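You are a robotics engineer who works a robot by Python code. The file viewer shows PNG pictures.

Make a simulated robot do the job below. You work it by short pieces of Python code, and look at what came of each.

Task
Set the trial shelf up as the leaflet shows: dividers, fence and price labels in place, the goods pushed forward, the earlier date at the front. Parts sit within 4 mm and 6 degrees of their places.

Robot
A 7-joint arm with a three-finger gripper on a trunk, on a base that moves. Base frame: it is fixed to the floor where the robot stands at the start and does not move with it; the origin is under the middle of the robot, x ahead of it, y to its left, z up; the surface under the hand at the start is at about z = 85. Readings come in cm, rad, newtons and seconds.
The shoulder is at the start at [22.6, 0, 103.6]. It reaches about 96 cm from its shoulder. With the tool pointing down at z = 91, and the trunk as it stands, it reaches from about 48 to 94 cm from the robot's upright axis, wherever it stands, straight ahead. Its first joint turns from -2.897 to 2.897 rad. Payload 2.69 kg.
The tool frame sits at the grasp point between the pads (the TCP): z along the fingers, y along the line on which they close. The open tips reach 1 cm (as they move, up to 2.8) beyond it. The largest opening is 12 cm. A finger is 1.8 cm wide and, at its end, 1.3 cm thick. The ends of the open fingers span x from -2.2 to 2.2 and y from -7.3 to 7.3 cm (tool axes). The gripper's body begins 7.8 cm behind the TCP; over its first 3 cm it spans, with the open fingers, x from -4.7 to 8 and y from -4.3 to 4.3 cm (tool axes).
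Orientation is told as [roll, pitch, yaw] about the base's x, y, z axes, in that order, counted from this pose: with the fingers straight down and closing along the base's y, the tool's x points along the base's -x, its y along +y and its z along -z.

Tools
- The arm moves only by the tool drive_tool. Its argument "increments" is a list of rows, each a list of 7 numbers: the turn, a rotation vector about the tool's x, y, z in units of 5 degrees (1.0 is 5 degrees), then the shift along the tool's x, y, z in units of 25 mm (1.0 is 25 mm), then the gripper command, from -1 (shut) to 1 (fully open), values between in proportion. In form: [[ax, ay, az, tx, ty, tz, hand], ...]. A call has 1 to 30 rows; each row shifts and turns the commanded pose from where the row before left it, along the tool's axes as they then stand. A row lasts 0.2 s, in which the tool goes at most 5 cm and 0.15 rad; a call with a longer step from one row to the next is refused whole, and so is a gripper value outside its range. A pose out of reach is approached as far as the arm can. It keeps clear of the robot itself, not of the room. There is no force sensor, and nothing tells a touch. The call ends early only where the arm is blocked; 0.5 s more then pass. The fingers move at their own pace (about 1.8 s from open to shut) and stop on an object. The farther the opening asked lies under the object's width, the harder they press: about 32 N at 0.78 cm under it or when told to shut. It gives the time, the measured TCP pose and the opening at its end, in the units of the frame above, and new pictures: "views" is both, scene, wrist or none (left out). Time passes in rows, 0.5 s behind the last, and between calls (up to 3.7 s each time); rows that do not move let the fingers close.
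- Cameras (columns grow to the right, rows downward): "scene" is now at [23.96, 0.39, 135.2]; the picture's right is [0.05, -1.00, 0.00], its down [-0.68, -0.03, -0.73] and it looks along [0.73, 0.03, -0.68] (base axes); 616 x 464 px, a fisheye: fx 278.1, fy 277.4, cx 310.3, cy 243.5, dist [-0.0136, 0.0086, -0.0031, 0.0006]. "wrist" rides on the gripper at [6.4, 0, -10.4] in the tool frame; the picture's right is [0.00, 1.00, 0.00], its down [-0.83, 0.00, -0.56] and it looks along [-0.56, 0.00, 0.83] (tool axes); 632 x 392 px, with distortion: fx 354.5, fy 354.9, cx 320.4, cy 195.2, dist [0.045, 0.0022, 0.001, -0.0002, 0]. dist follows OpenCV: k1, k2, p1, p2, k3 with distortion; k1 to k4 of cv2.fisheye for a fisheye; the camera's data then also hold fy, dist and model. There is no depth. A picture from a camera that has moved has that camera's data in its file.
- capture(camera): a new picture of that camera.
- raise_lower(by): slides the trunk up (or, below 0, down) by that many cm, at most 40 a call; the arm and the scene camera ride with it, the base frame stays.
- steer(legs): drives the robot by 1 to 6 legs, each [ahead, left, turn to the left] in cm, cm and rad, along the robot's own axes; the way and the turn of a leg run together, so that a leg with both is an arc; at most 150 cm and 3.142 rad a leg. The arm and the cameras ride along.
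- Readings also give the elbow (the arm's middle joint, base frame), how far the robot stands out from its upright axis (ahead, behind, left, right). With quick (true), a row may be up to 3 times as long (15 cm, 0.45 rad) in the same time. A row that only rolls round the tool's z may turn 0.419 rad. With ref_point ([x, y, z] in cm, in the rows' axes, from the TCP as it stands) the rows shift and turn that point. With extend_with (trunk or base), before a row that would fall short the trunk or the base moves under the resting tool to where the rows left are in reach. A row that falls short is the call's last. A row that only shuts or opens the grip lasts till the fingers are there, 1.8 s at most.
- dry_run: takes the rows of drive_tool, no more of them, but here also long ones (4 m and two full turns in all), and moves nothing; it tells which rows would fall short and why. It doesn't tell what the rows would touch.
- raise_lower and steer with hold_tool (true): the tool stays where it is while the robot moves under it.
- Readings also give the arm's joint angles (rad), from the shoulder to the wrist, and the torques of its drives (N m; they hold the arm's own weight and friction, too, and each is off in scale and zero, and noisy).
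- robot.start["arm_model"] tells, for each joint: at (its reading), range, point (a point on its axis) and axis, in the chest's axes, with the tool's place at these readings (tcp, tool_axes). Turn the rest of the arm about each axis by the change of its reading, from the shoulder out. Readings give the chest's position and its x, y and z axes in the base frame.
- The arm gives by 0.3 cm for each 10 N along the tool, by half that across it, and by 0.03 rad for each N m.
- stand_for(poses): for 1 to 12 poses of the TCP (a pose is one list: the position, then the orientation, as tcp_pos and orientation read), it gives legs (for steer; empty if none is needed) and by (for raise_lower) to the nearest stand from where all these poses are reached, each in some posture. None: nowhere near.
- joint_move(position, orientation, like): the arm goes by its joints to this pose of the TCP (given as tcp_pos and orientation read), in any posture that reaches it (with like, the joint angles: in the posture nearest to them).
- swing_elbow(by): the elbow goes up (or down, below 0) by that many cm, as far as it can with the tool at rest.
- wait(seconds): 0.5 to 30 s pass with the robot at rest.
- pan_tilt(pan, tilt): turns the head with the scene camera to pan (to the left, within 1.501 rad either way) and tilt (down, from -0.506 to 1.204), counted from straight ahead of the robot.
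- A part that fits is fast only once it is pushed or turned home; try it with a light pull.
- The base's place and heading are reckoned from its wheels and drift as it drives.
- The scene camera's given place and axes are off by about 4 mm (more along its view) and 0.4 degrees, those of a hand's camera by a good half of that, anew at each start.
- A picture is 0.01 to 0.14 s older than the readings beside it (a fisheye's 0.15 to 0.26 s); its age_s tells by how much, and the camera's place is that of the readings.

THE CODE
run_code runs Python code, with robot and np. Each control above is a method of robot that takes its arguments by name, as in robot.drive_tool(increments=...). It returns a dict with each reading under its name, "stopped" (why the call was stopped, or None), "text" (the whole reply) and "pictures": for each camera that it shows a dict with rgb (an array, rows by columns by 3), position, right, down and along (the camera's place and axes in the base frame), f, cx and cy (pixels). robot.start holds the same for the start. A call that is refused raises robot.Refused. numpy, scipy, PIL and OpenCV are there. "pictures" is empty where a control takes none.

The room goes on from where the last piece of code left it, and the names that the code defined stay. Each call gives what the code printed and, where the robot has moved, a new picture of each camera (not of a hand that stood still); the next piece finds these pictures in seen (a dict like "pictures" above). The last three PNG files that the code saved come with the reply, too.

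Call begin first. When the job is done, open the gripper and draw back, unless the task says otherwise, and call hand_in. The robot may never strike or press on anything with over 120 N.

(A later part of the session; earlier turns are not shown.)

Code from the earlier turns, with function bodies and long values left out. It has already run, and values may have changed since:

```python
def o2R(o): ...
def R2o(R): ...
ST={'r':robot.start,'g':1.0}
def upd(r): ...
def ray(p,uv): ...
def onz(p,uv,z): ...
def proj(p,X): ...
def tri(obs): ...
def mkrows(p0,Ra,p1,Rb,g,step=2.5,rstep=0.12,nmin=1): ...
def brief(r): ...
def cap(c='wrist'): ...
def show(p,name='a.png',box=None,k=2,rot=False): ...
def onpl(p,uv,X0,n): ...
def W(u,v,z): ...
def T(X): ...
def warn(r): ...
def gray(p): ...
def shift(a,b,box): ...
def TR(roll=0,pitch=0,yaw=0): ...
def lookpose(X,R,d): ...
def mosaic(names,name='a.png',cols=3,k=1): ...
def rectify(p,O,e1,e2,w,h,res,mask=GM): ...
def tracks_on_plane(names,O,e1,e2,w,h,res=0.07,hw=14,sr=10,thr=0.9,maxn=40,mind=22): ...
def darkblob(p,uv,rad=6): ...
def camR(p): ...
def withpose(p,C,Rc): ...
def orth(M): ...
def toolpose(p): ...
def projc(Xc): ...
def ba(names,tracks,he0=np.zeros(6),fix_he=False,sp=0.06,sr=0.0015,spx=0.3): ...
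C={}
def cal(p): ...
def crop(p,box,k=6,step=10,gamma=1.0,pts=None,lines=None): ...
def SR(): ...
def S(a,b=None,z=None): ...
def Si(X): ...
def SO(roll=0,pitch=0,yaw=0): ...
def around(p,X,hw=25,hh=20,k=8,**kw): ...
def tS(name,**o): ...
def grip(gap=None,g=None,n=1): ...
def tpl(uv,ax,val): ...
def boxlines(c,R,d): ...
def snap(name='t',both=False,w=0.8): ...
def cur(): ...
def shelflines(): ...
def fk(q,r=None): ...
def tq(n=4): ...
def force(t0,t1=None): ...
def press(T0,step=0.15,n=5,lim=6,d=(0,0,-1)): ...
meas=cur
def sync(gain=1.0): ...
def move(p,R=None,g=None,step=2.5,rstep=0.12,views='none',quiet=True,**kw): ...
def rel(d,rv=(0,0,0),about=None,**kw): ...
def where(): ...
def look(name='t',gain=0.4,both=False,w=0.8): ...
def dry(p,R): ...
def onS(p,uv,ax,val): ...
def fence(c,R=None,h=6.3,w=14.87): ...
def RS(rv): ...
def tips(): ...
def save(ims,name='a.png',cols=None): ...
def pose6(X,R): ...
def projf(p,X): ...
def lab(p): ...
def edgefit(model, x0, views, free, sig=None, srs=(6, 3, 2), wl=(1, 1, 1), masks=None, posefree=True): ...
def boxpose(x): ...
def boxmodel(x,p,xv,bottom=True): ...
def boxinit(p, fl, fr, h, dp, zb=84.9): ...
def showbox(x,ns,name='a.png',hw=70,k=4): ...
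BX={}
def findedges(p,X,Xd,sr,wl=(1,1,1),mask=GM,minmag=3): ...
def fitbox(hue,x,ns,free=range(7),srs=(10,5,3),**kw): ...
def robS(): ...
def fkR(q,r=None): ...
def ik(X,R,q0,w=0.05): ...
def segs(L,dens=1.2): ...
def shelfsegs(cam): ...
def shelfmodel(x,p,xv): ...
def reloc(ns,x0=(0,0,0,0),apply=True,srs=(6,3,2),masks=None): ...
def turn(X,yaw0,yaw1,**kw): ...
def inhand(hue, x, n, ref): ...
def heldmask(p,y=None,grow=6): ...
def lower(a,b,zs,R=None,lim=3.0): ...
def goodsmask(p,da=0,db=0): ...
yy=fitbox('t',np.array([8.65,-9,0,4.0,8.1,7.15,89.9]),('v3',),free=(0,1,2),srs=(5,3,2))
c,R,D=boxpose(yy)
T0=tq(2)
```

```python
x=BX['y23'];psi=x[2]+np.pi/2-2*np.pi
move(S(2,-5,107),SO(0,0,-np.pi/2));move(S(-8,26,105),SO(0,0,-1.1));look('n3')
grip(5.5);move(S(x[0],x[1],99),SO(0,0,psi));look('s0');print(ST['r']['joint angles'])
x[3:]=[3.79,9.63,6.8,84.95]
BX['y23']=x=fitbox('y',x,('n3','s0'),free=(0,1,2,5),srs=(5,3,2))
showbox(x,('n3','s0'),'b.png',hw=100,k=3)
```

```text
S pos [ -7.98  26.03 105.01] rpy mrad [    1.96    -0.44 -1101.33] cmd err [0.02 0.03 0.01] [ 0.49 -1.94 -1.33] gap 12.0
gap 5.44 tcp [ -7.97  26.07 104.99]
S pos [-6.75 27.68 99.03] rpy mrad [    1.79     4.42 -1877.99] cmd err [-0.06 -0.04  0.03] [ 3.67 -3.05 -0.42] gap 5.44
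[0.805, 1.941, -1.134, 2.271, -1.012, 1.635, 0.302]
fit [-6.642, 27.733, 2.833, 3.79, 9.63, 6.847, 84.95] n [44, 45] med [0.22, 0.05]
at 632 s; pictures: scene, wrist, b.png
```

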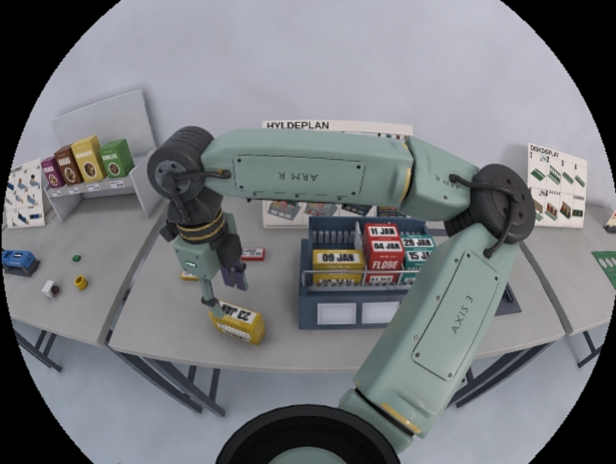

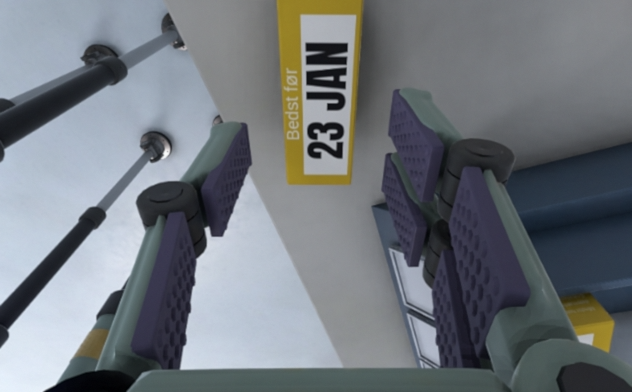

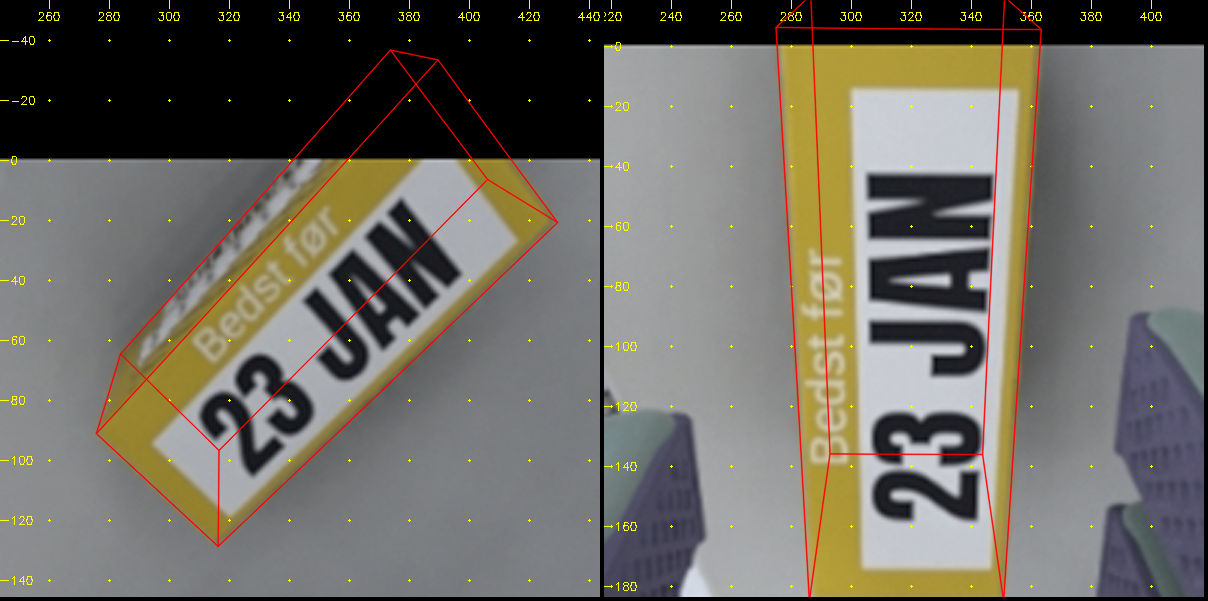

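```python
psi=x[2]+np.pi/2-2*np.pi
move(S(x[0],x[1],92.6),SO(0,0,psi),step=0.8);look('s1')
grip(4.3);grip(3.2);look('s2',0);HZ=meas()[0][2]-84.95;print(HZ)
rel((0,0,2),step=0.5);rel((0,0,13),step=1.5);look('s3')
turn(S(4,26,108),psi,-1.5*np.pi)
move(S(9.0,16,108),SO(0,0,np.pi/2))
move(S(9.0,8.3,107),SO(0,0,np.pi/2),step=1.5);look('t',both=True)
y=inhand('y',x,'t','s2');c,R,D=boxpose(y);print(y,ST['r']['joint angles'])
save(crop(C['t'],(0,0,632,392),3,20,0.8,lines=shelflines()+[(l,(0,255,0)) for l in boxlines(c,R,D)]))
```

```text
S pos [-6.68 27.77 92.6 ] rpy mrad [    2.37     3.12 -1878.38] cmd err [-0.04  0.04  0.  ] [ 2.25 -3.2   0.89] gap 5.44
gap 4.24 tcp [-6.63 27.89 92.63]
gap 3.8 tcp [-6.63 27.89 92.64]
S pos [-6.73 27.76 92.67] rpy mrad [    2.35    -3.74 -1876.85] cmd err [-0.07  0.01  0.07] [-5.18  0.17  2.07] gap 3.8
7.7208023452779315
S pos [ -6.6   27.78 107.63] rpy mrad [    2.31    -6.19 -1876.8 ] cmd err [0.05 0.03 0.03] [-7.5   0.95  2.13] gap 3.8
S pos [  9.11   8.31 106.89] rpy mrad [   3.71   -0.97 1567.43] cmd err [ 0.11  0.01 -0.11] [ 0.98  3.71 -3.37] gap 3.8
[ 9.02  8.3  -0.01  3.79  9.63  6.85 99.17] [1.079, 1.955, -1.176, 1.737, -1.103, 1.866, 2.377]
at 651 s; pictures: scene, wrist, a.png
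```

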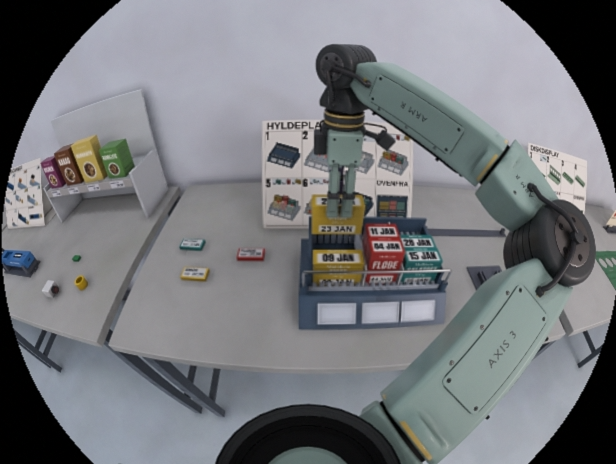

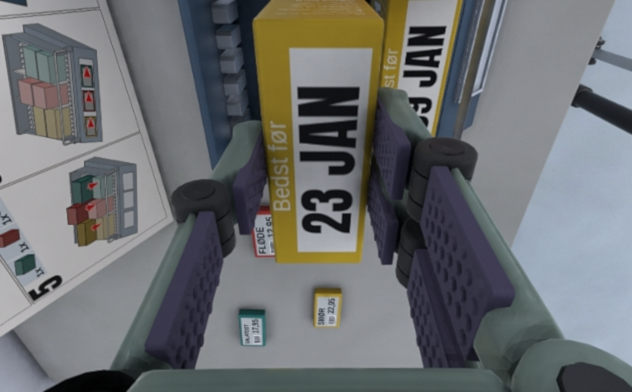

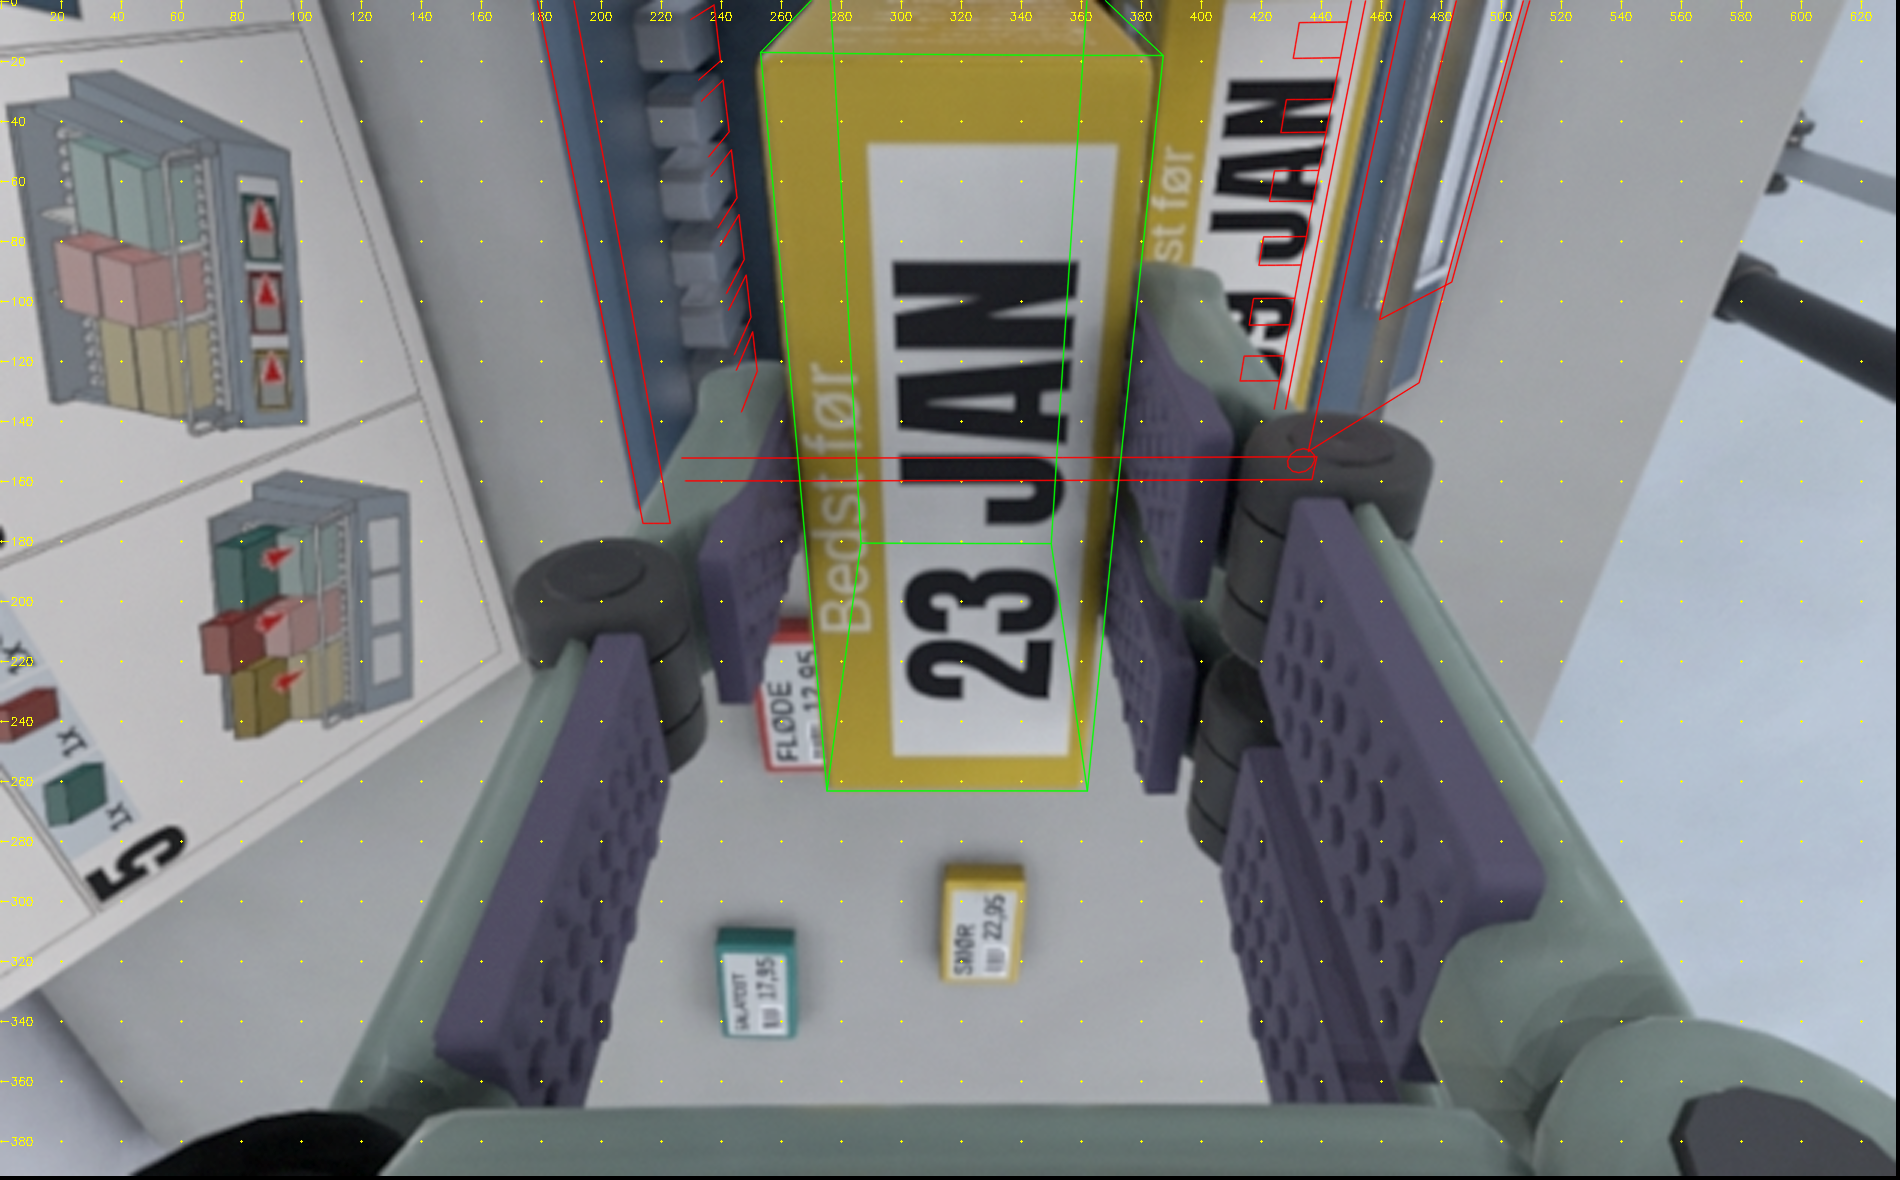

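```python
Rp=SO(0.002,-0.003,np.pi/2)
move(S(9.05,8.27,104.8),Rp,step=0.8);look('t');move(S(9.05,8.27,104.2),Rp);look('t')
T0=lower(9.05,8.27,(103.2,102.3,100.2,99.1,97.9),Rp)
press(T0,0.15,5,1.5)
rel((0,0,0.08));grip(4.25);rel((0,0,4),step=0.5);rel((0,0,4));grip(12)
turn(S(5.3,9,106),-1.5*np.pi,-np.pi/2)
move(S(5.3,8.3,101.3),step=1.2);look('v4')
save([crop(C['v4'],(100,0,560,330),4,20,0.8)],'b.png')
```

```text
S pos [  9.12   8.44 104.75] rpy mrad [   5.35   -1.11 1568.05] cmd err [ 0.07  0.17 -0.05] [-1.88  3.35 -2.74] gap 3.8
S pos [  8.94   8.29 104.28] rpy mrad [   4.37   -3.11 1576.4 ] cmd err [-0.11  0.02  0.08] [0.11 2.37 5.61] gap 3.8
S pos [  9.09   8.31 103.26] rpy mrad [   4.17   -3.91 1576.03] cmd err [0.04 0.04 0.06] [0.9  2.17 5.24] gap 3.8
force on tool (S axes) N [ 0.58 -0.31 -0.27] torque [0.14 0.11 0.  ]
S pos [  9.21   8.35 102.38] rpy mrad [   4.36   -3.54 1576.22] cmd err [0.16 0.08 0.08] [0.54 2.37 5.43] gap 3.8
force on tool (S axes) N [0.09 0.15 0.43] torque [-0.12  0.04 -0.02]
S pos [  9.2    8.32 100.23] rpy mrad [   4.41   -1.81 1574.97] cmd err [0.15 0.05 0.03] [-1.2   2.41  4.18] gap 3.8
force on tool (S axes) N [ 0.7  -0.3  -0.35] torque [0.06 0.15 0.03]
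S pos [ 9.17  8.3  99.12] rpy mrad [   3.82   -3.05 1575.73] cmd err [0.12 0.03 0.02] [0.05 1.82 4.94] gap 3.8
force on tool (S axes) N [-0.03  0.24 -0.04] torque [-0.09  0.02 -0.03]
S pos [ 9.09  8.28 97.86] rpy mrad [   4.73   -2.89 1575.49] cmd err [ 0.04  0.01 -0.04] [-0.12  2.73  4.7 ] gap 3.8
force on tool (S axes) N [1.04 0.03 0.03] torque [ 0.    0.24 -0.  ]
S pos [ 9.17  8.39 97.72] rpy mrad [   4.6    -3.43 1575.67] cmd err [ 0.12  0.12 -0.03] [0.42 2.6  4.88] gap 3.8
force on tool (S axes) N [-0.32 -0.    0.24] torque [-0.07 -0.04 -0.03]
S pos [ 9.12  8.31 97.64] rpy mrad [   2.53   -3.85 1575.92] cmd err [0.07 0.04 0.04] [0.85 0.53 5.12] gap 3.8
force on tool (S axes) N [-0.15 -0.12  1.17] torque [0.01 0.07 0.01]
S pos [ 9.12  8.31 97.64] rpy mrad [   2.23   -3.9  1575.91] cmd err [0.07 0.04 0.19] [0.9  0.24 5.11] gap 3.8
force on tool (S axes) N [-0.75 -0.36  4.62] torque [ 0.22 -0.17  0.07]
gap 4.28 tcp [ 9.12  8.44 97.58]
gap 12.02 tcp [  9.14   8.33 105.65]
S pos [  5.34   8.31 101.3 ] rpy mrad [    2.95     4.39 -1571.28] cmd err [ 0.04  0.01 -0.  ] [ 4.39 -2.95 -0.49] gap 12.02
at 679 s; pictures: scene, wrist, b.png
```

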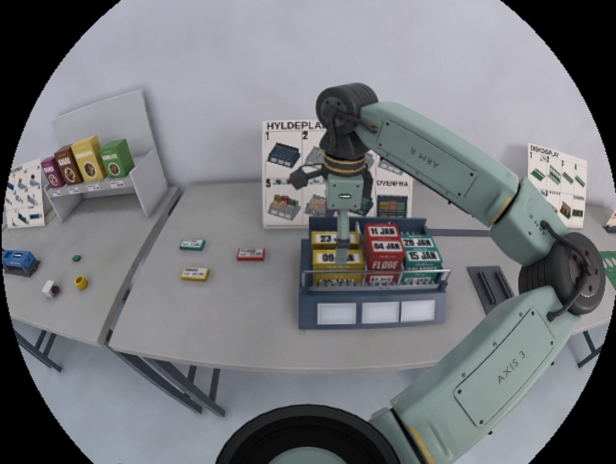

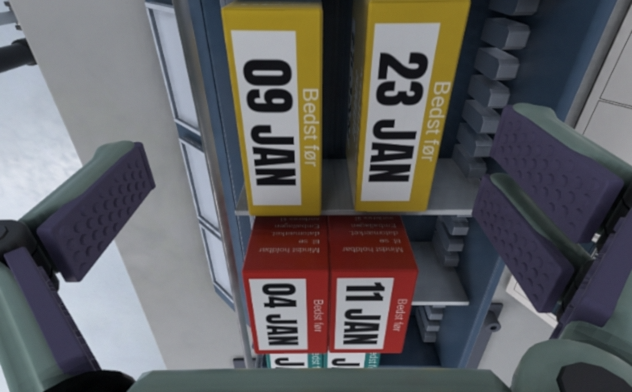

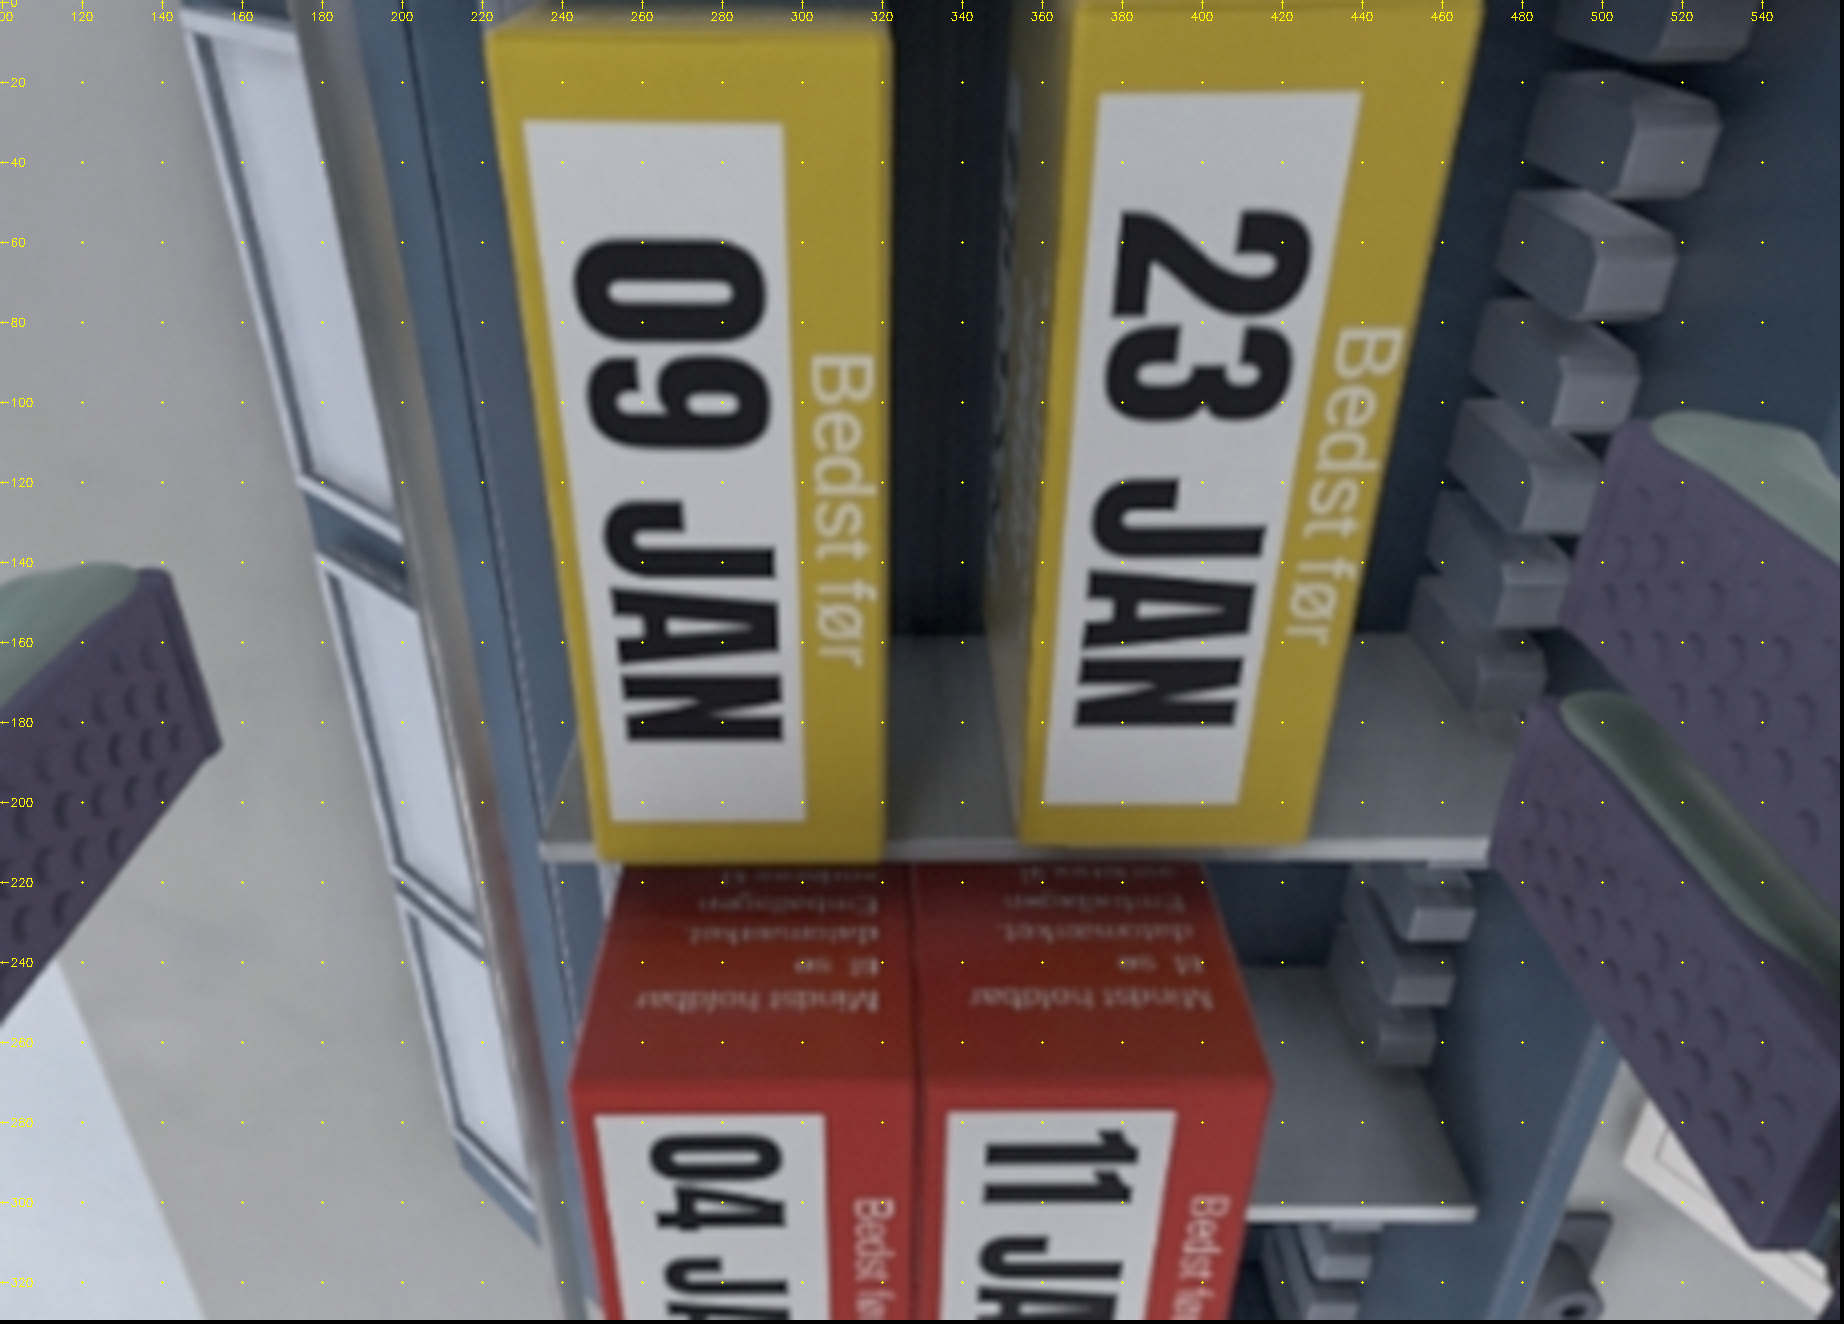

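```python
print(where())
```

```text
S pos [  5.34   8.31 101.3 ] rpy mrad [    2.95     4.39 -1571.28] cmd err [ 0.02  0.01 -0.  ] [ 2.63 -1.77 -0.3 ] gap 12.02
None
at 679 s; pictures: none, as the robot has not moved
```

```python
p=look('v4',0.4)
print(onS(p,(470,2),2,96.7),onS(p,(426,211),2,96.7),onS(p,(190,60),2,95.9),onS(p,(235,280),2,95.9))
save([crop(p,(0,0,632,392),2,step=50,gamma=0.8)],'a.png')
```

```text
S pos [  5.34   8.31 101.3 ] rpy mrad [    2.95     4.39 -1571.28] cmd err [ 0.02  0.01 -0.  ] [ 2.63 -1.77 -0.3 ] gap 12.02
[10.98 13.15 96.7 ] [11.04  3.62 96.7 ] [ 0.   10.92 95.9 ] [ 0.18 -2.34 95.9 ]
at 680 s; pictures: scene, wrist, a.png
```

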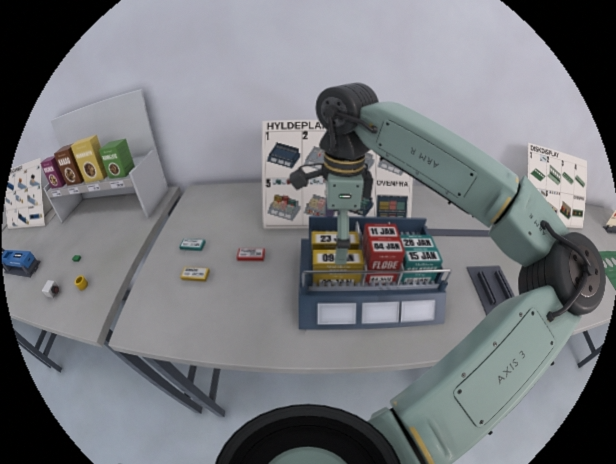

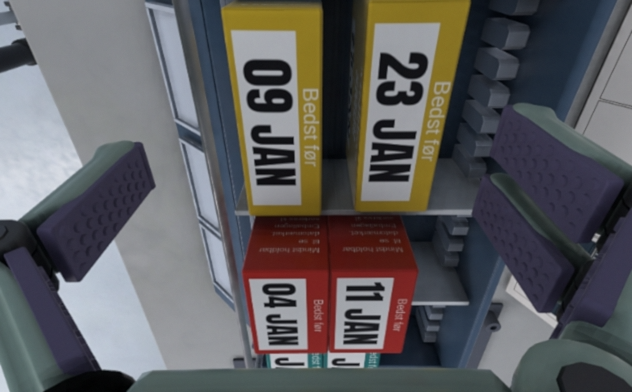

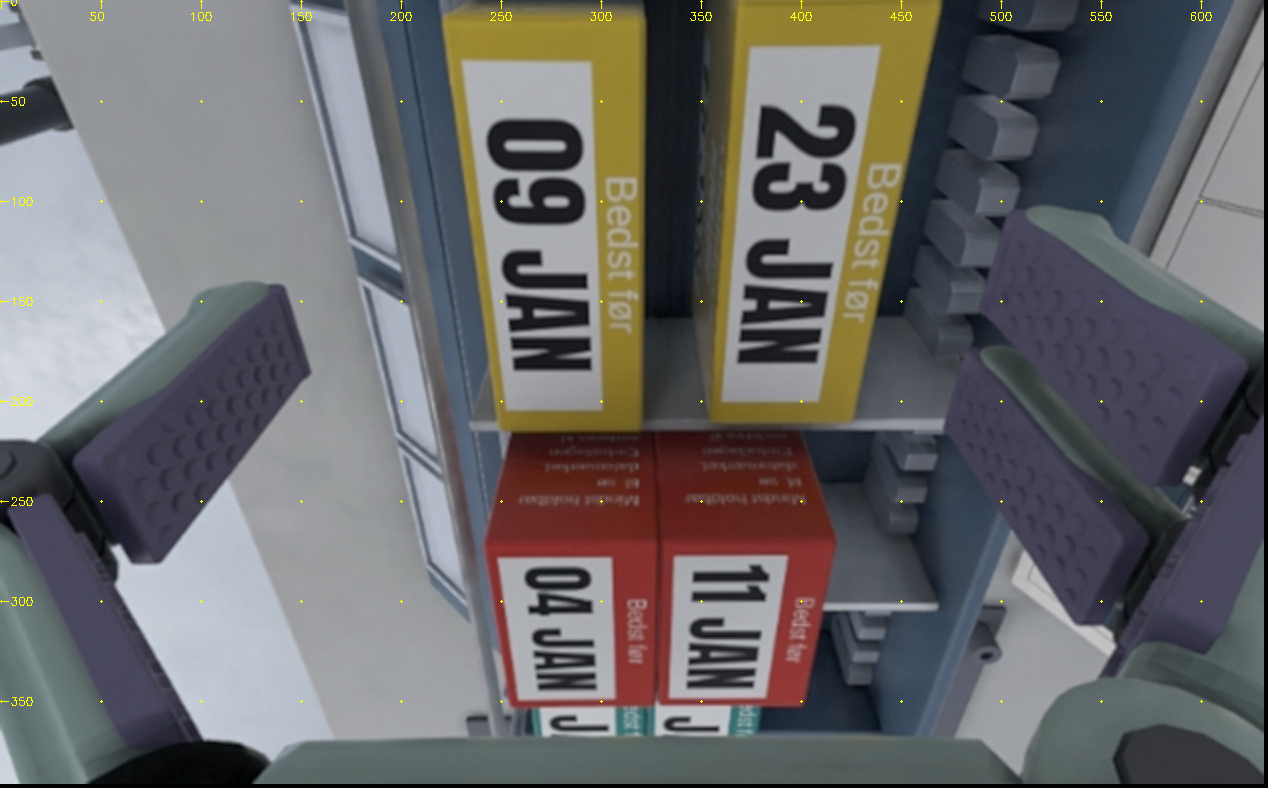

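```python
move(S(5.35,8.3,98.6),SO(0,0,-np.pi/2),step=1.0);p=look('w1')
print(onS(p,(470,2),2,96.7))
T0=lower(5.35,8.3,(97.6,96.5,95,93.4),SO(0,0,-np.pi/2),lim=1.5)
p=look('w2',0)
save([crop(C['w1'],(0,0,632,392),1,step=50,gamma=0.8),crop(p,(0,0,632,392),1,step=50,gamma=0.8)],'a.png')
```

```text
S pos [ 5.31  8.24 98.55] rpy mrad [    2.31     4.02 -1570.48] cmd err [-0.04 -0.06 -0.05] [ 4.02 -2.3   0.32] gap 12.02
[ 9.91 13.35 96.7 ]
S pos [ 5.37  8.29 97.61] rpy mrad [    1.5     -6.18 -1572.42] cmd err [ 0.02 -0.01  0.01] [-6.18 -1.49 -1.62] gap 12.02
force on tool (S axes) N [-0.11 -0.09 -0.18] torque [-0.01 -0.01 -0.02]
S pos [ 5.36  8.23 96.53] rpy mrad [    1.44    -5.81 -1571.09] cmd err [ 0.01 -0.07  0.03] [-5.81 -1.44 -0.29] gap 12.02
force on tool (S axes) N [ 0.41 -0.1   0.01] torque [0.04 0.09 0.02]
S pos [ 5.39  8.42 94.99] rpy mrad [    1.65    -5.67 -1571.43] cmd err [ 0.04  0.12 -0.01] [-5.67 -1.65 -0.63] gap 12.02
force on tool (S axes) N [ 0.55 -0.12 -0.41] torque [0.14 0.12 0.01]
S pos [ 5.41  8.27 93.42] rpy mrad [    0.87    -4.85 -1571.93] cmd err [ 0.06 -0.03  0.02] [-4.85 -0.86 -1.13] gap 12.02
force on tool (S axes) N [ 0.63 -0.04  0.37] torque [-0.15  0.16 -0.04]
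S pos [ 5.42  8.27 93.42] rpy mrad [    0.87    -4.85 -1571.9 ] cmd err [ 0.07 -0.03  0.02] [-4.85 -0.86 -1.1 ] gap 12.02
at 689 s; pictures: scene, wrist, a.png
```

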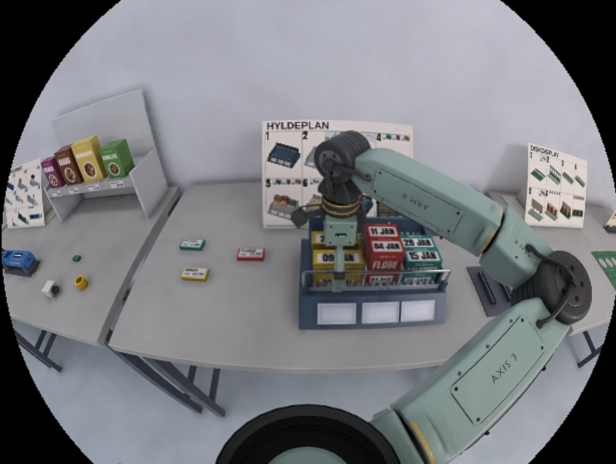

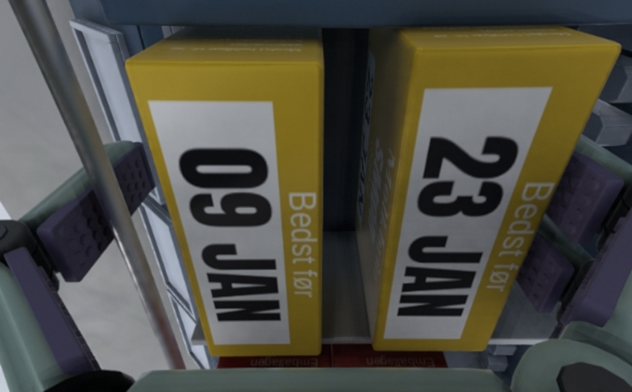

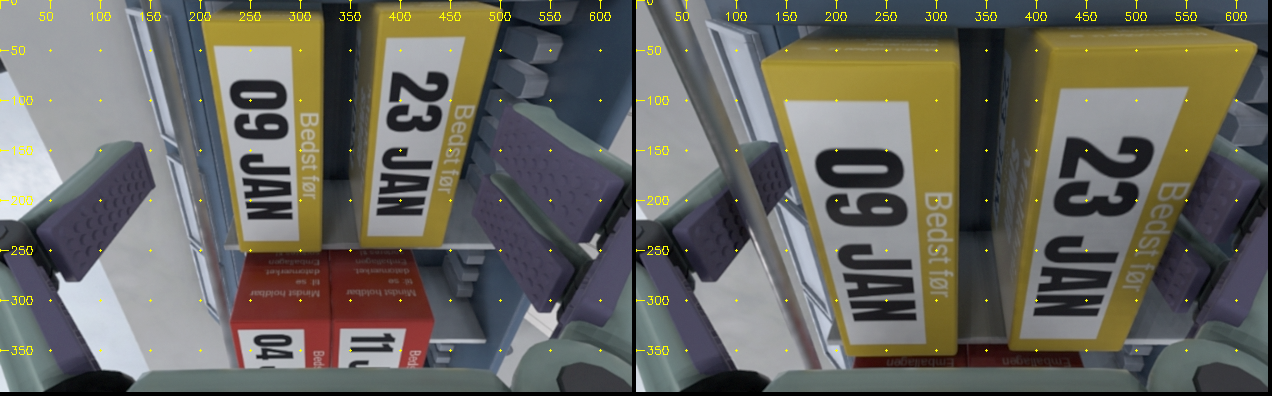

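```python
T0=tq(2)
move(S(4.5,8.3,93.4),step=0.2);p1=look('w3',0);force(T0)
move(S(3.7,8.3,93.4),step=0.2);p=look('w4',0);force(T0)
save([crop(p1,(0,0,632,392),1,step=50,gamma=0.8),crop(p,(0,0,632,392),1,step=50,gamma=0.8)],'a.png')
```

```text
S pos [ 4.58  8.32 93.52] rpy mrad [    2.07    -6.03 -1571.01] cmd err [0.08 0.02 0.12] [-6.03 -2.07 -0.21] gap 12.02
force on tool (S axes) N [-0.18  0.17  0.6 ] torque [-0.07 -0.22  0.01]
S pos [ 3.74  8.31 93.43] rpy mrad [    1.96    -5.36 -1571.27] cmd err [0.04 0.01 0.03] [-5.36 -1.96 -0.47] gap 12.02
force on tool (S axes) N [0.13 0.25 0.85] torque [-0.11 -0.07 -0.01]
at 694 s; pictures: scene, wrist, a.png
```

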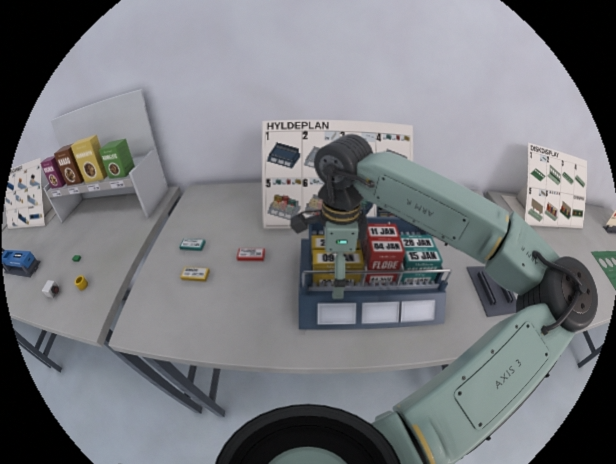

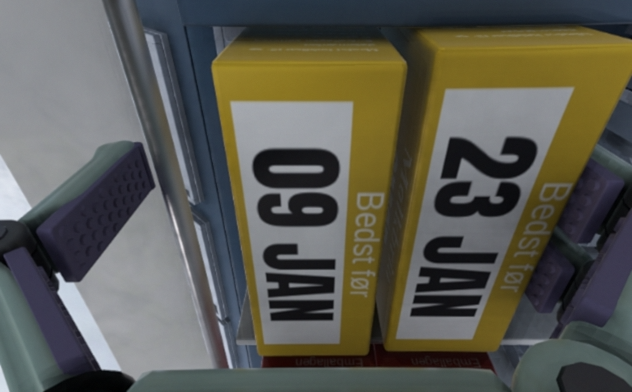

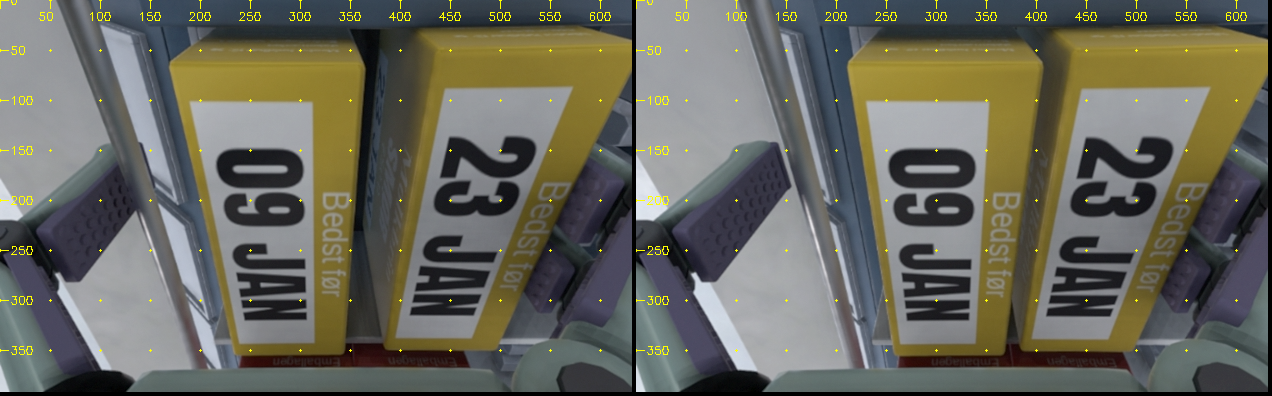

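```python
ims=[]
for a in (3.4,3.2,3.05):
    move(S(a,8.3,93.4),step=0.15);p=look('w5',0,w=0.5);F=force(T0);ims.append(crop(p,(300,0,500,392),2,step=50,gamma=0.8))
    if F[0]>1.5: break
save(ims,'a.png',cols=3)
```

```text
S pos [ 3.51  8.24 93.41] rpy mrad [    2.31    -5.93 -1571.87] cmd err [ 0.11 -0.06  0.01] [-5.93 -2.31 -1.07] gap 12.02
force on tool (S axes) N [-0.52  0.3   1.12] torque [-0.15 -0.26 -0.02]
S pos [ 3.26  8.26 93.48] rpy mrad [    2.63    -5.71 -1571.98] cmd err [ 0.06 -0.04  0.08] [-5.72 -2.62 -1.18] gap 12.02
force on tool (S axes) N [-0.07  0.19  0.98] torque [-0.13 -0.16 -0.01]
S pos [ 3.23  8.26 93.46] rpy mrad [    5.34    -5.59 -1573.56] cmd err [ 0.18 -0.04  0.06] [-5.59 -5.33 -2.75] gap 12.02
force on tool (S axes) N [3.83 0.06 0.08] torque [-0.19 -0.55  0.01]
at 698 s; pictures: scene, wrist, a.png
```

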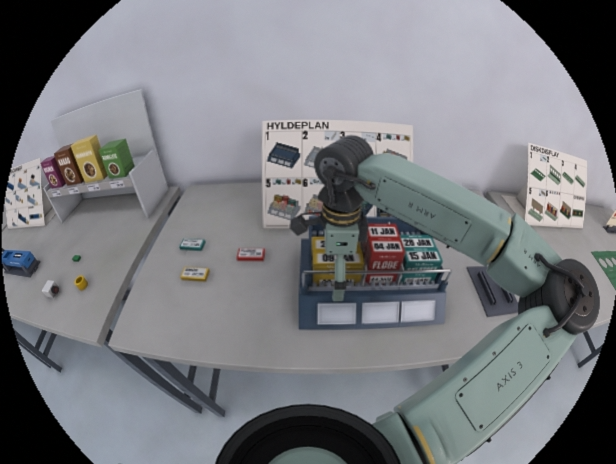

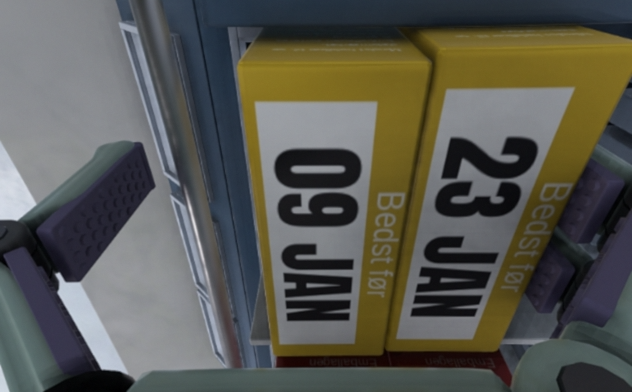

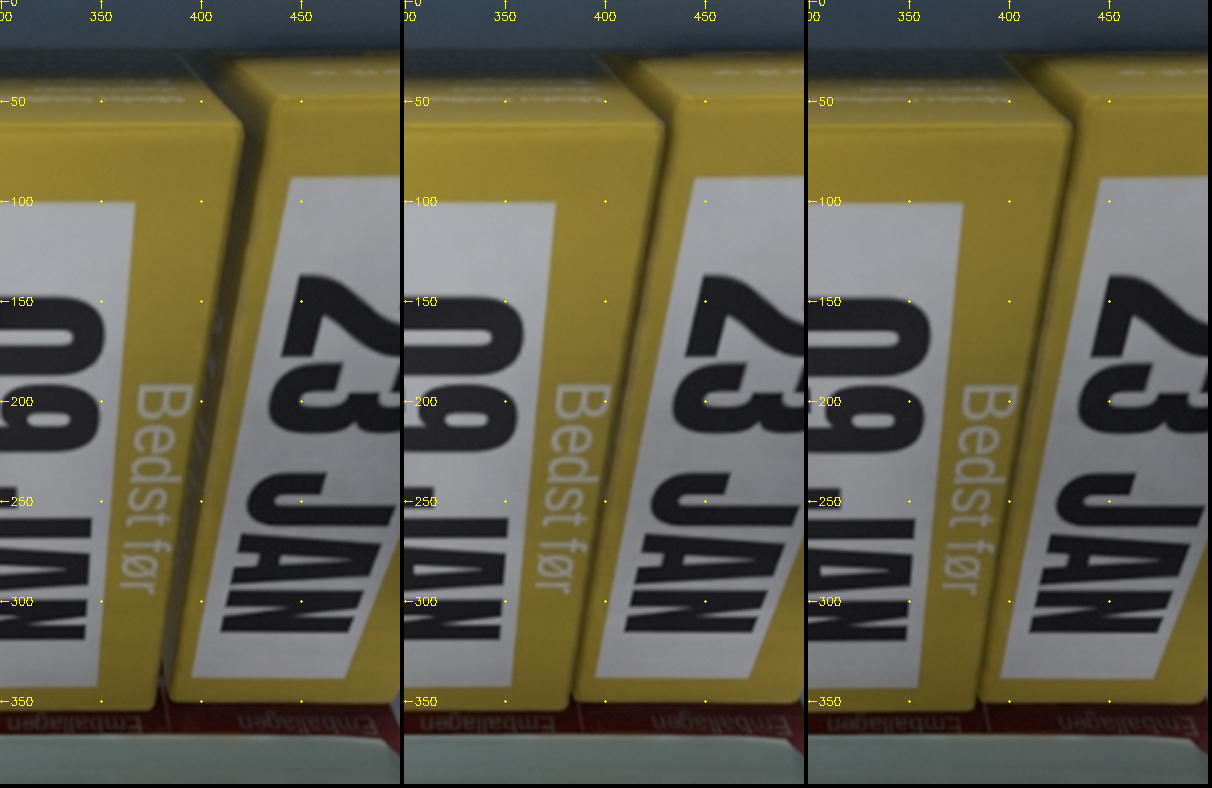

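```python
move(S(3.9,8.3,93.4),step=0.3)
move(S(3.9,8.3,102),step=1.0);p1=look('x1')
move(S(3,4,108),SO(0,0,-1.4));p=look('x2',both=True)
save([crop(p1,(0,0,632,392),1,step=50,gamma=0.8),crop(p,(0,0,632,392),1,step=50,gamma=0.8)],'a.png')
```

```text
S pos [  3.94   8.3  101.97] rpy mrad [    1.98    -5.39 -1571.33] cmd err [ 0.04  0.   -0.03] [-5.4  -1.98 -0.53] gap 12.02
S pos [  3.13   3.95 108.12] rpy mrad [   -1.72    -0.38 -1397.26] cmd err [ 0.13 -0.05  0.12] [-0.67  1.63  2.73] gap 12.02
at 703 s; pictures: scene, wrist, a.png
```

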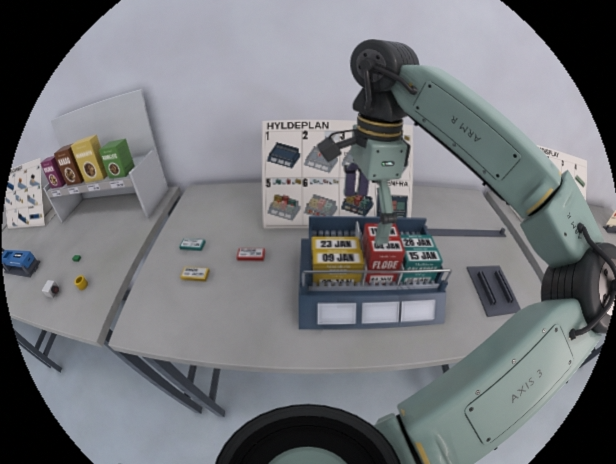

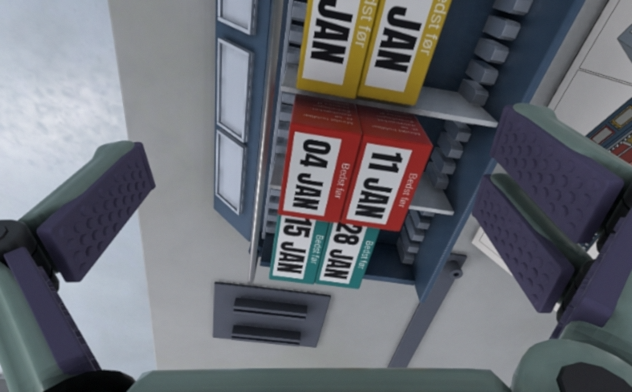

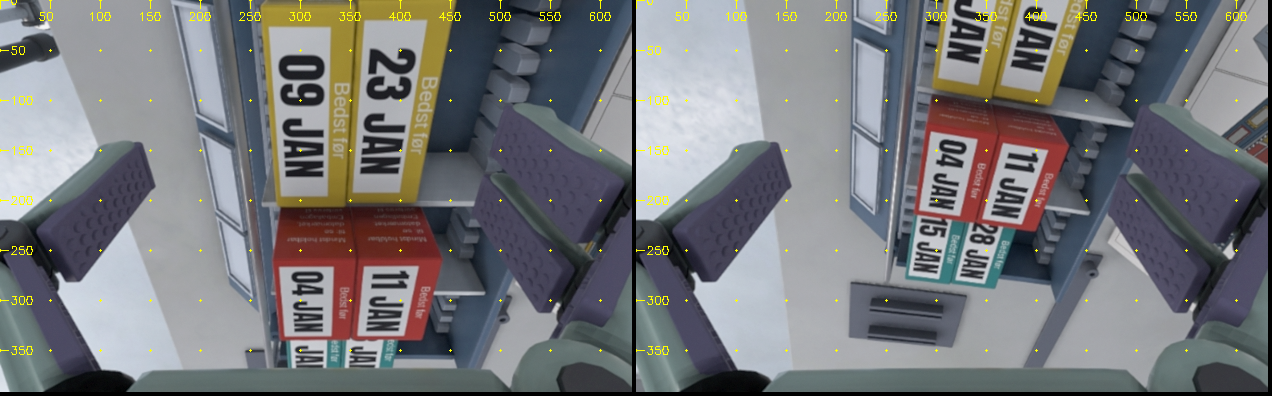

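```python
Rp=RS((0,-np.pi/4,0))@SO(0,0,-np.pi/2)
print('tool z in S',SR().T@Rp[:,2],'tool y',SR().T@Rp[:,1],'tool x',SR().T@Rp[:,0])
print(robS(), ST['r']['joint angles'])
for b in (8.25,-0.75,-9):
    dry(S(-6.2,b,90.2),Rp)
for X in ((8,41,88),(13,28,88),(18,45,88)):
    dry(S(*X),SO(0,0,-np.pi/2))
```

```text
tool z in S [ 0.71  0.   -0.71] tool y [0.71 0.   0.71] tool x [-0.  1. -0.]
(array([-57.18,  13.32]), np.float64(-0.0032167332676324156)) [1.281, 1.929, -1.056, 1.881, -1.044, 1.911, -0.96]
would fall short: row 4, 5, 6 (row 4: joint 4 at its end (1 is at the shoulder); short by 1.5 cm and 0.052 rad; the last pose is in reach with the trunk moved by -25.0 cm; with extend_with the robot looks for a place from which the rows are in reach)
would fall short: row 5, 6 (row 5: joint 4 at its end (1 is at the shoulder); short by 3.6 cm and 0.14 rad; the last pose is in reach with the trunk moved by -20.0 cm; with extend_with the robot looks for a place from which the rows are in reach)
would fall short: row 6 (row 6: joint 4 at its end (1 is at the shoulder); short by 3.9 cm and 0.14 rad; the last pose is in reach with the trunk moved by -10.0 cm; with extend_with the robot looks for a place from which the rows are in reach)
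every row is in reach
every row is in reach
every row is in reach
at 703 s; pictures: scene, wrist
```

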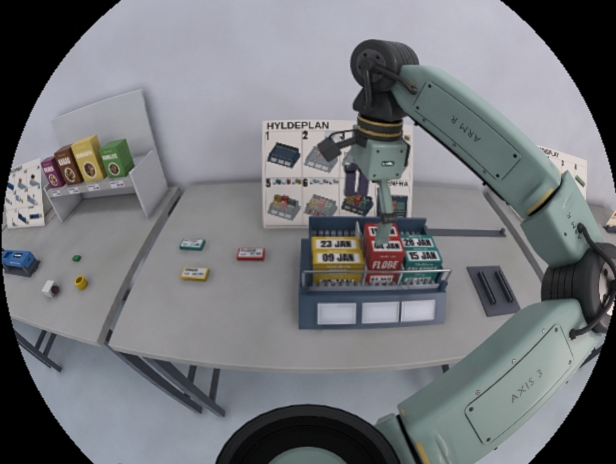

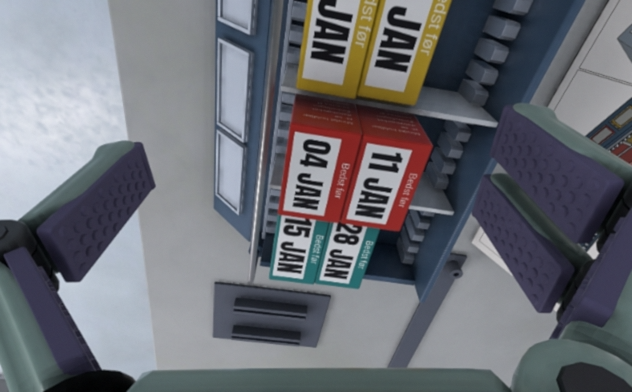

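```python
move(S(6,20,108),SO(0,0,-np.pi/2))
move(S(12,36,102),SO(0,0,-np.pi/2));p1=look('l1')
move(S(8,41,93),SO(0,0,-np.pi/2));p2=look('l2')
move(S(8,41,93),SO(0,0,-0.3));p3=look('l3')
save([crop(q,(0,0,632,392),1.5,step=50,gamma=0.8) if False else crop(q,(0,0,632,392),1,step=50,gamma=0.8) for q in (p1,p2,p3)],'a.png',cols=2)
```

```text
S pos [ 11.98  35.96 101.92] rpy mrad [   -0.73    -1.41 -1571.63] cmd err [-0.02 -0.04 -0.08] [-1.41  0.73 -0.84] gap 12.02
S pos [ 7.98 41.13 92.96] rpy mrad [   -0.67    -2.52 -1571.2 ] cmd err [-0.02  0.13 -0.04] [-2.51  0.68 -0.41] gap 12.02
S pos [ 8.05 41.08 92.97] rpy mrad [   3.07    2.09 -298.38] cmd err [ 0.05  0.08 -0.03] [3.55 1.09 1.62] gap 12.02
at 713 s; pictures: scene, wrist, a.png
```

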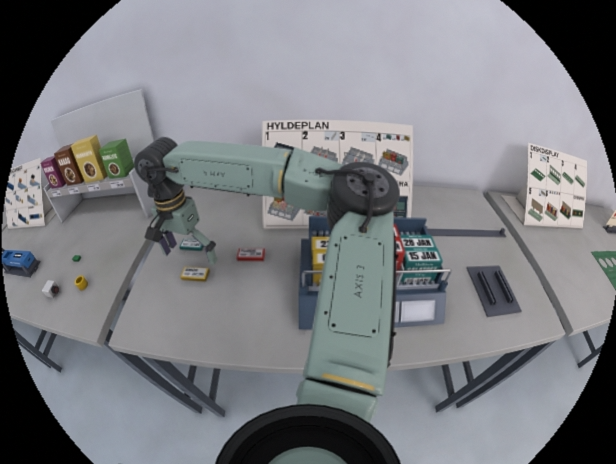

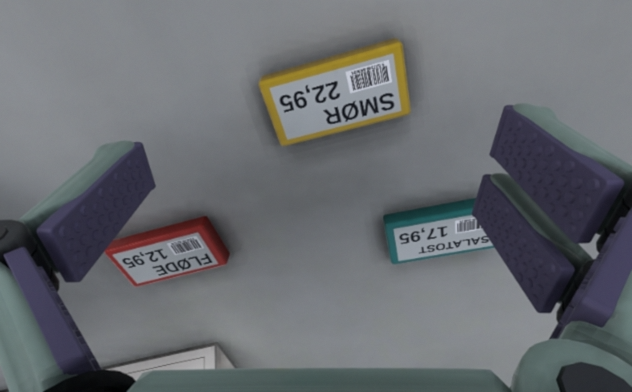

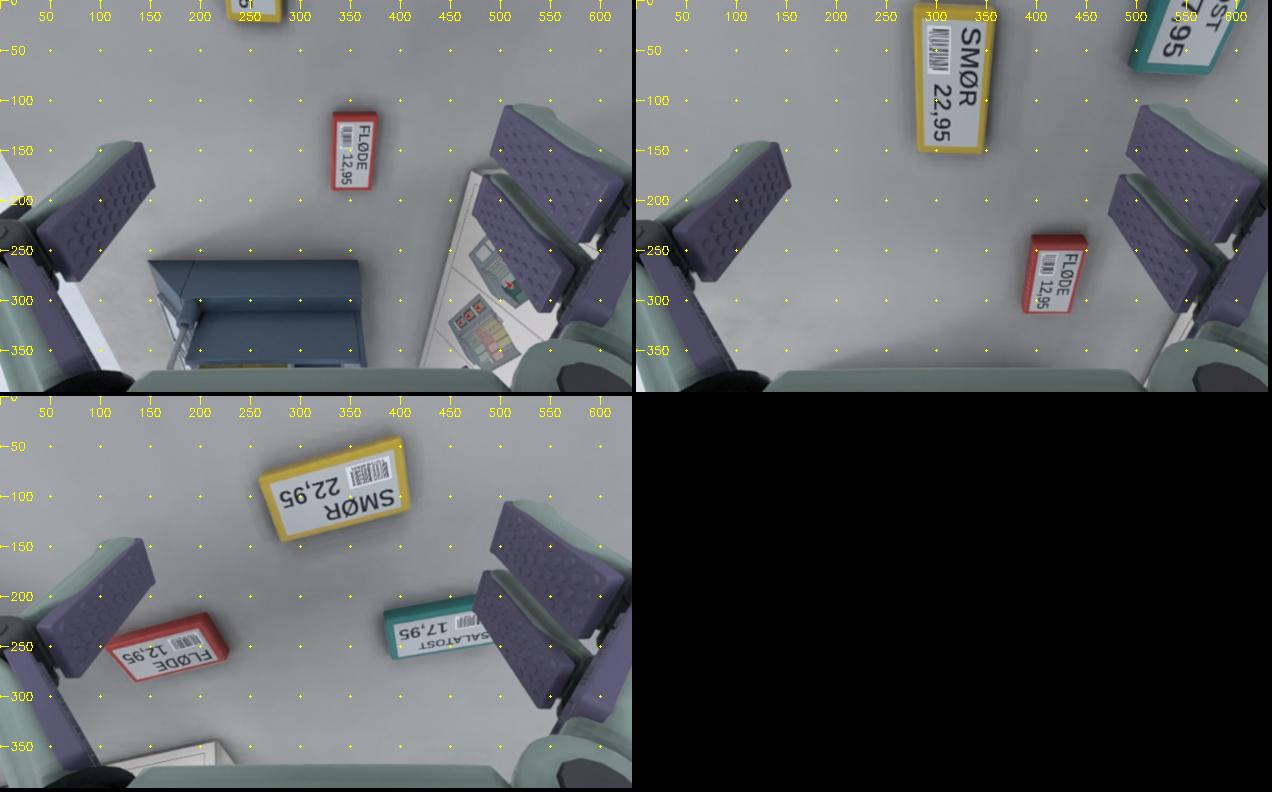

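```python
save([crop(p3,(245,25,425,160),5,step=10,gamma=0.8),crop(p3,(95,200,245,300),6,step=10,gamma=0.8),crop(p2,(370,220,470,325),6,step=10,gamma=0.8),crop(p2,(265,0,375,165),5,step=10,gamma=0.8)],'a.png',cols=2)
```

```text
at 713 s; pictures: a.png
```

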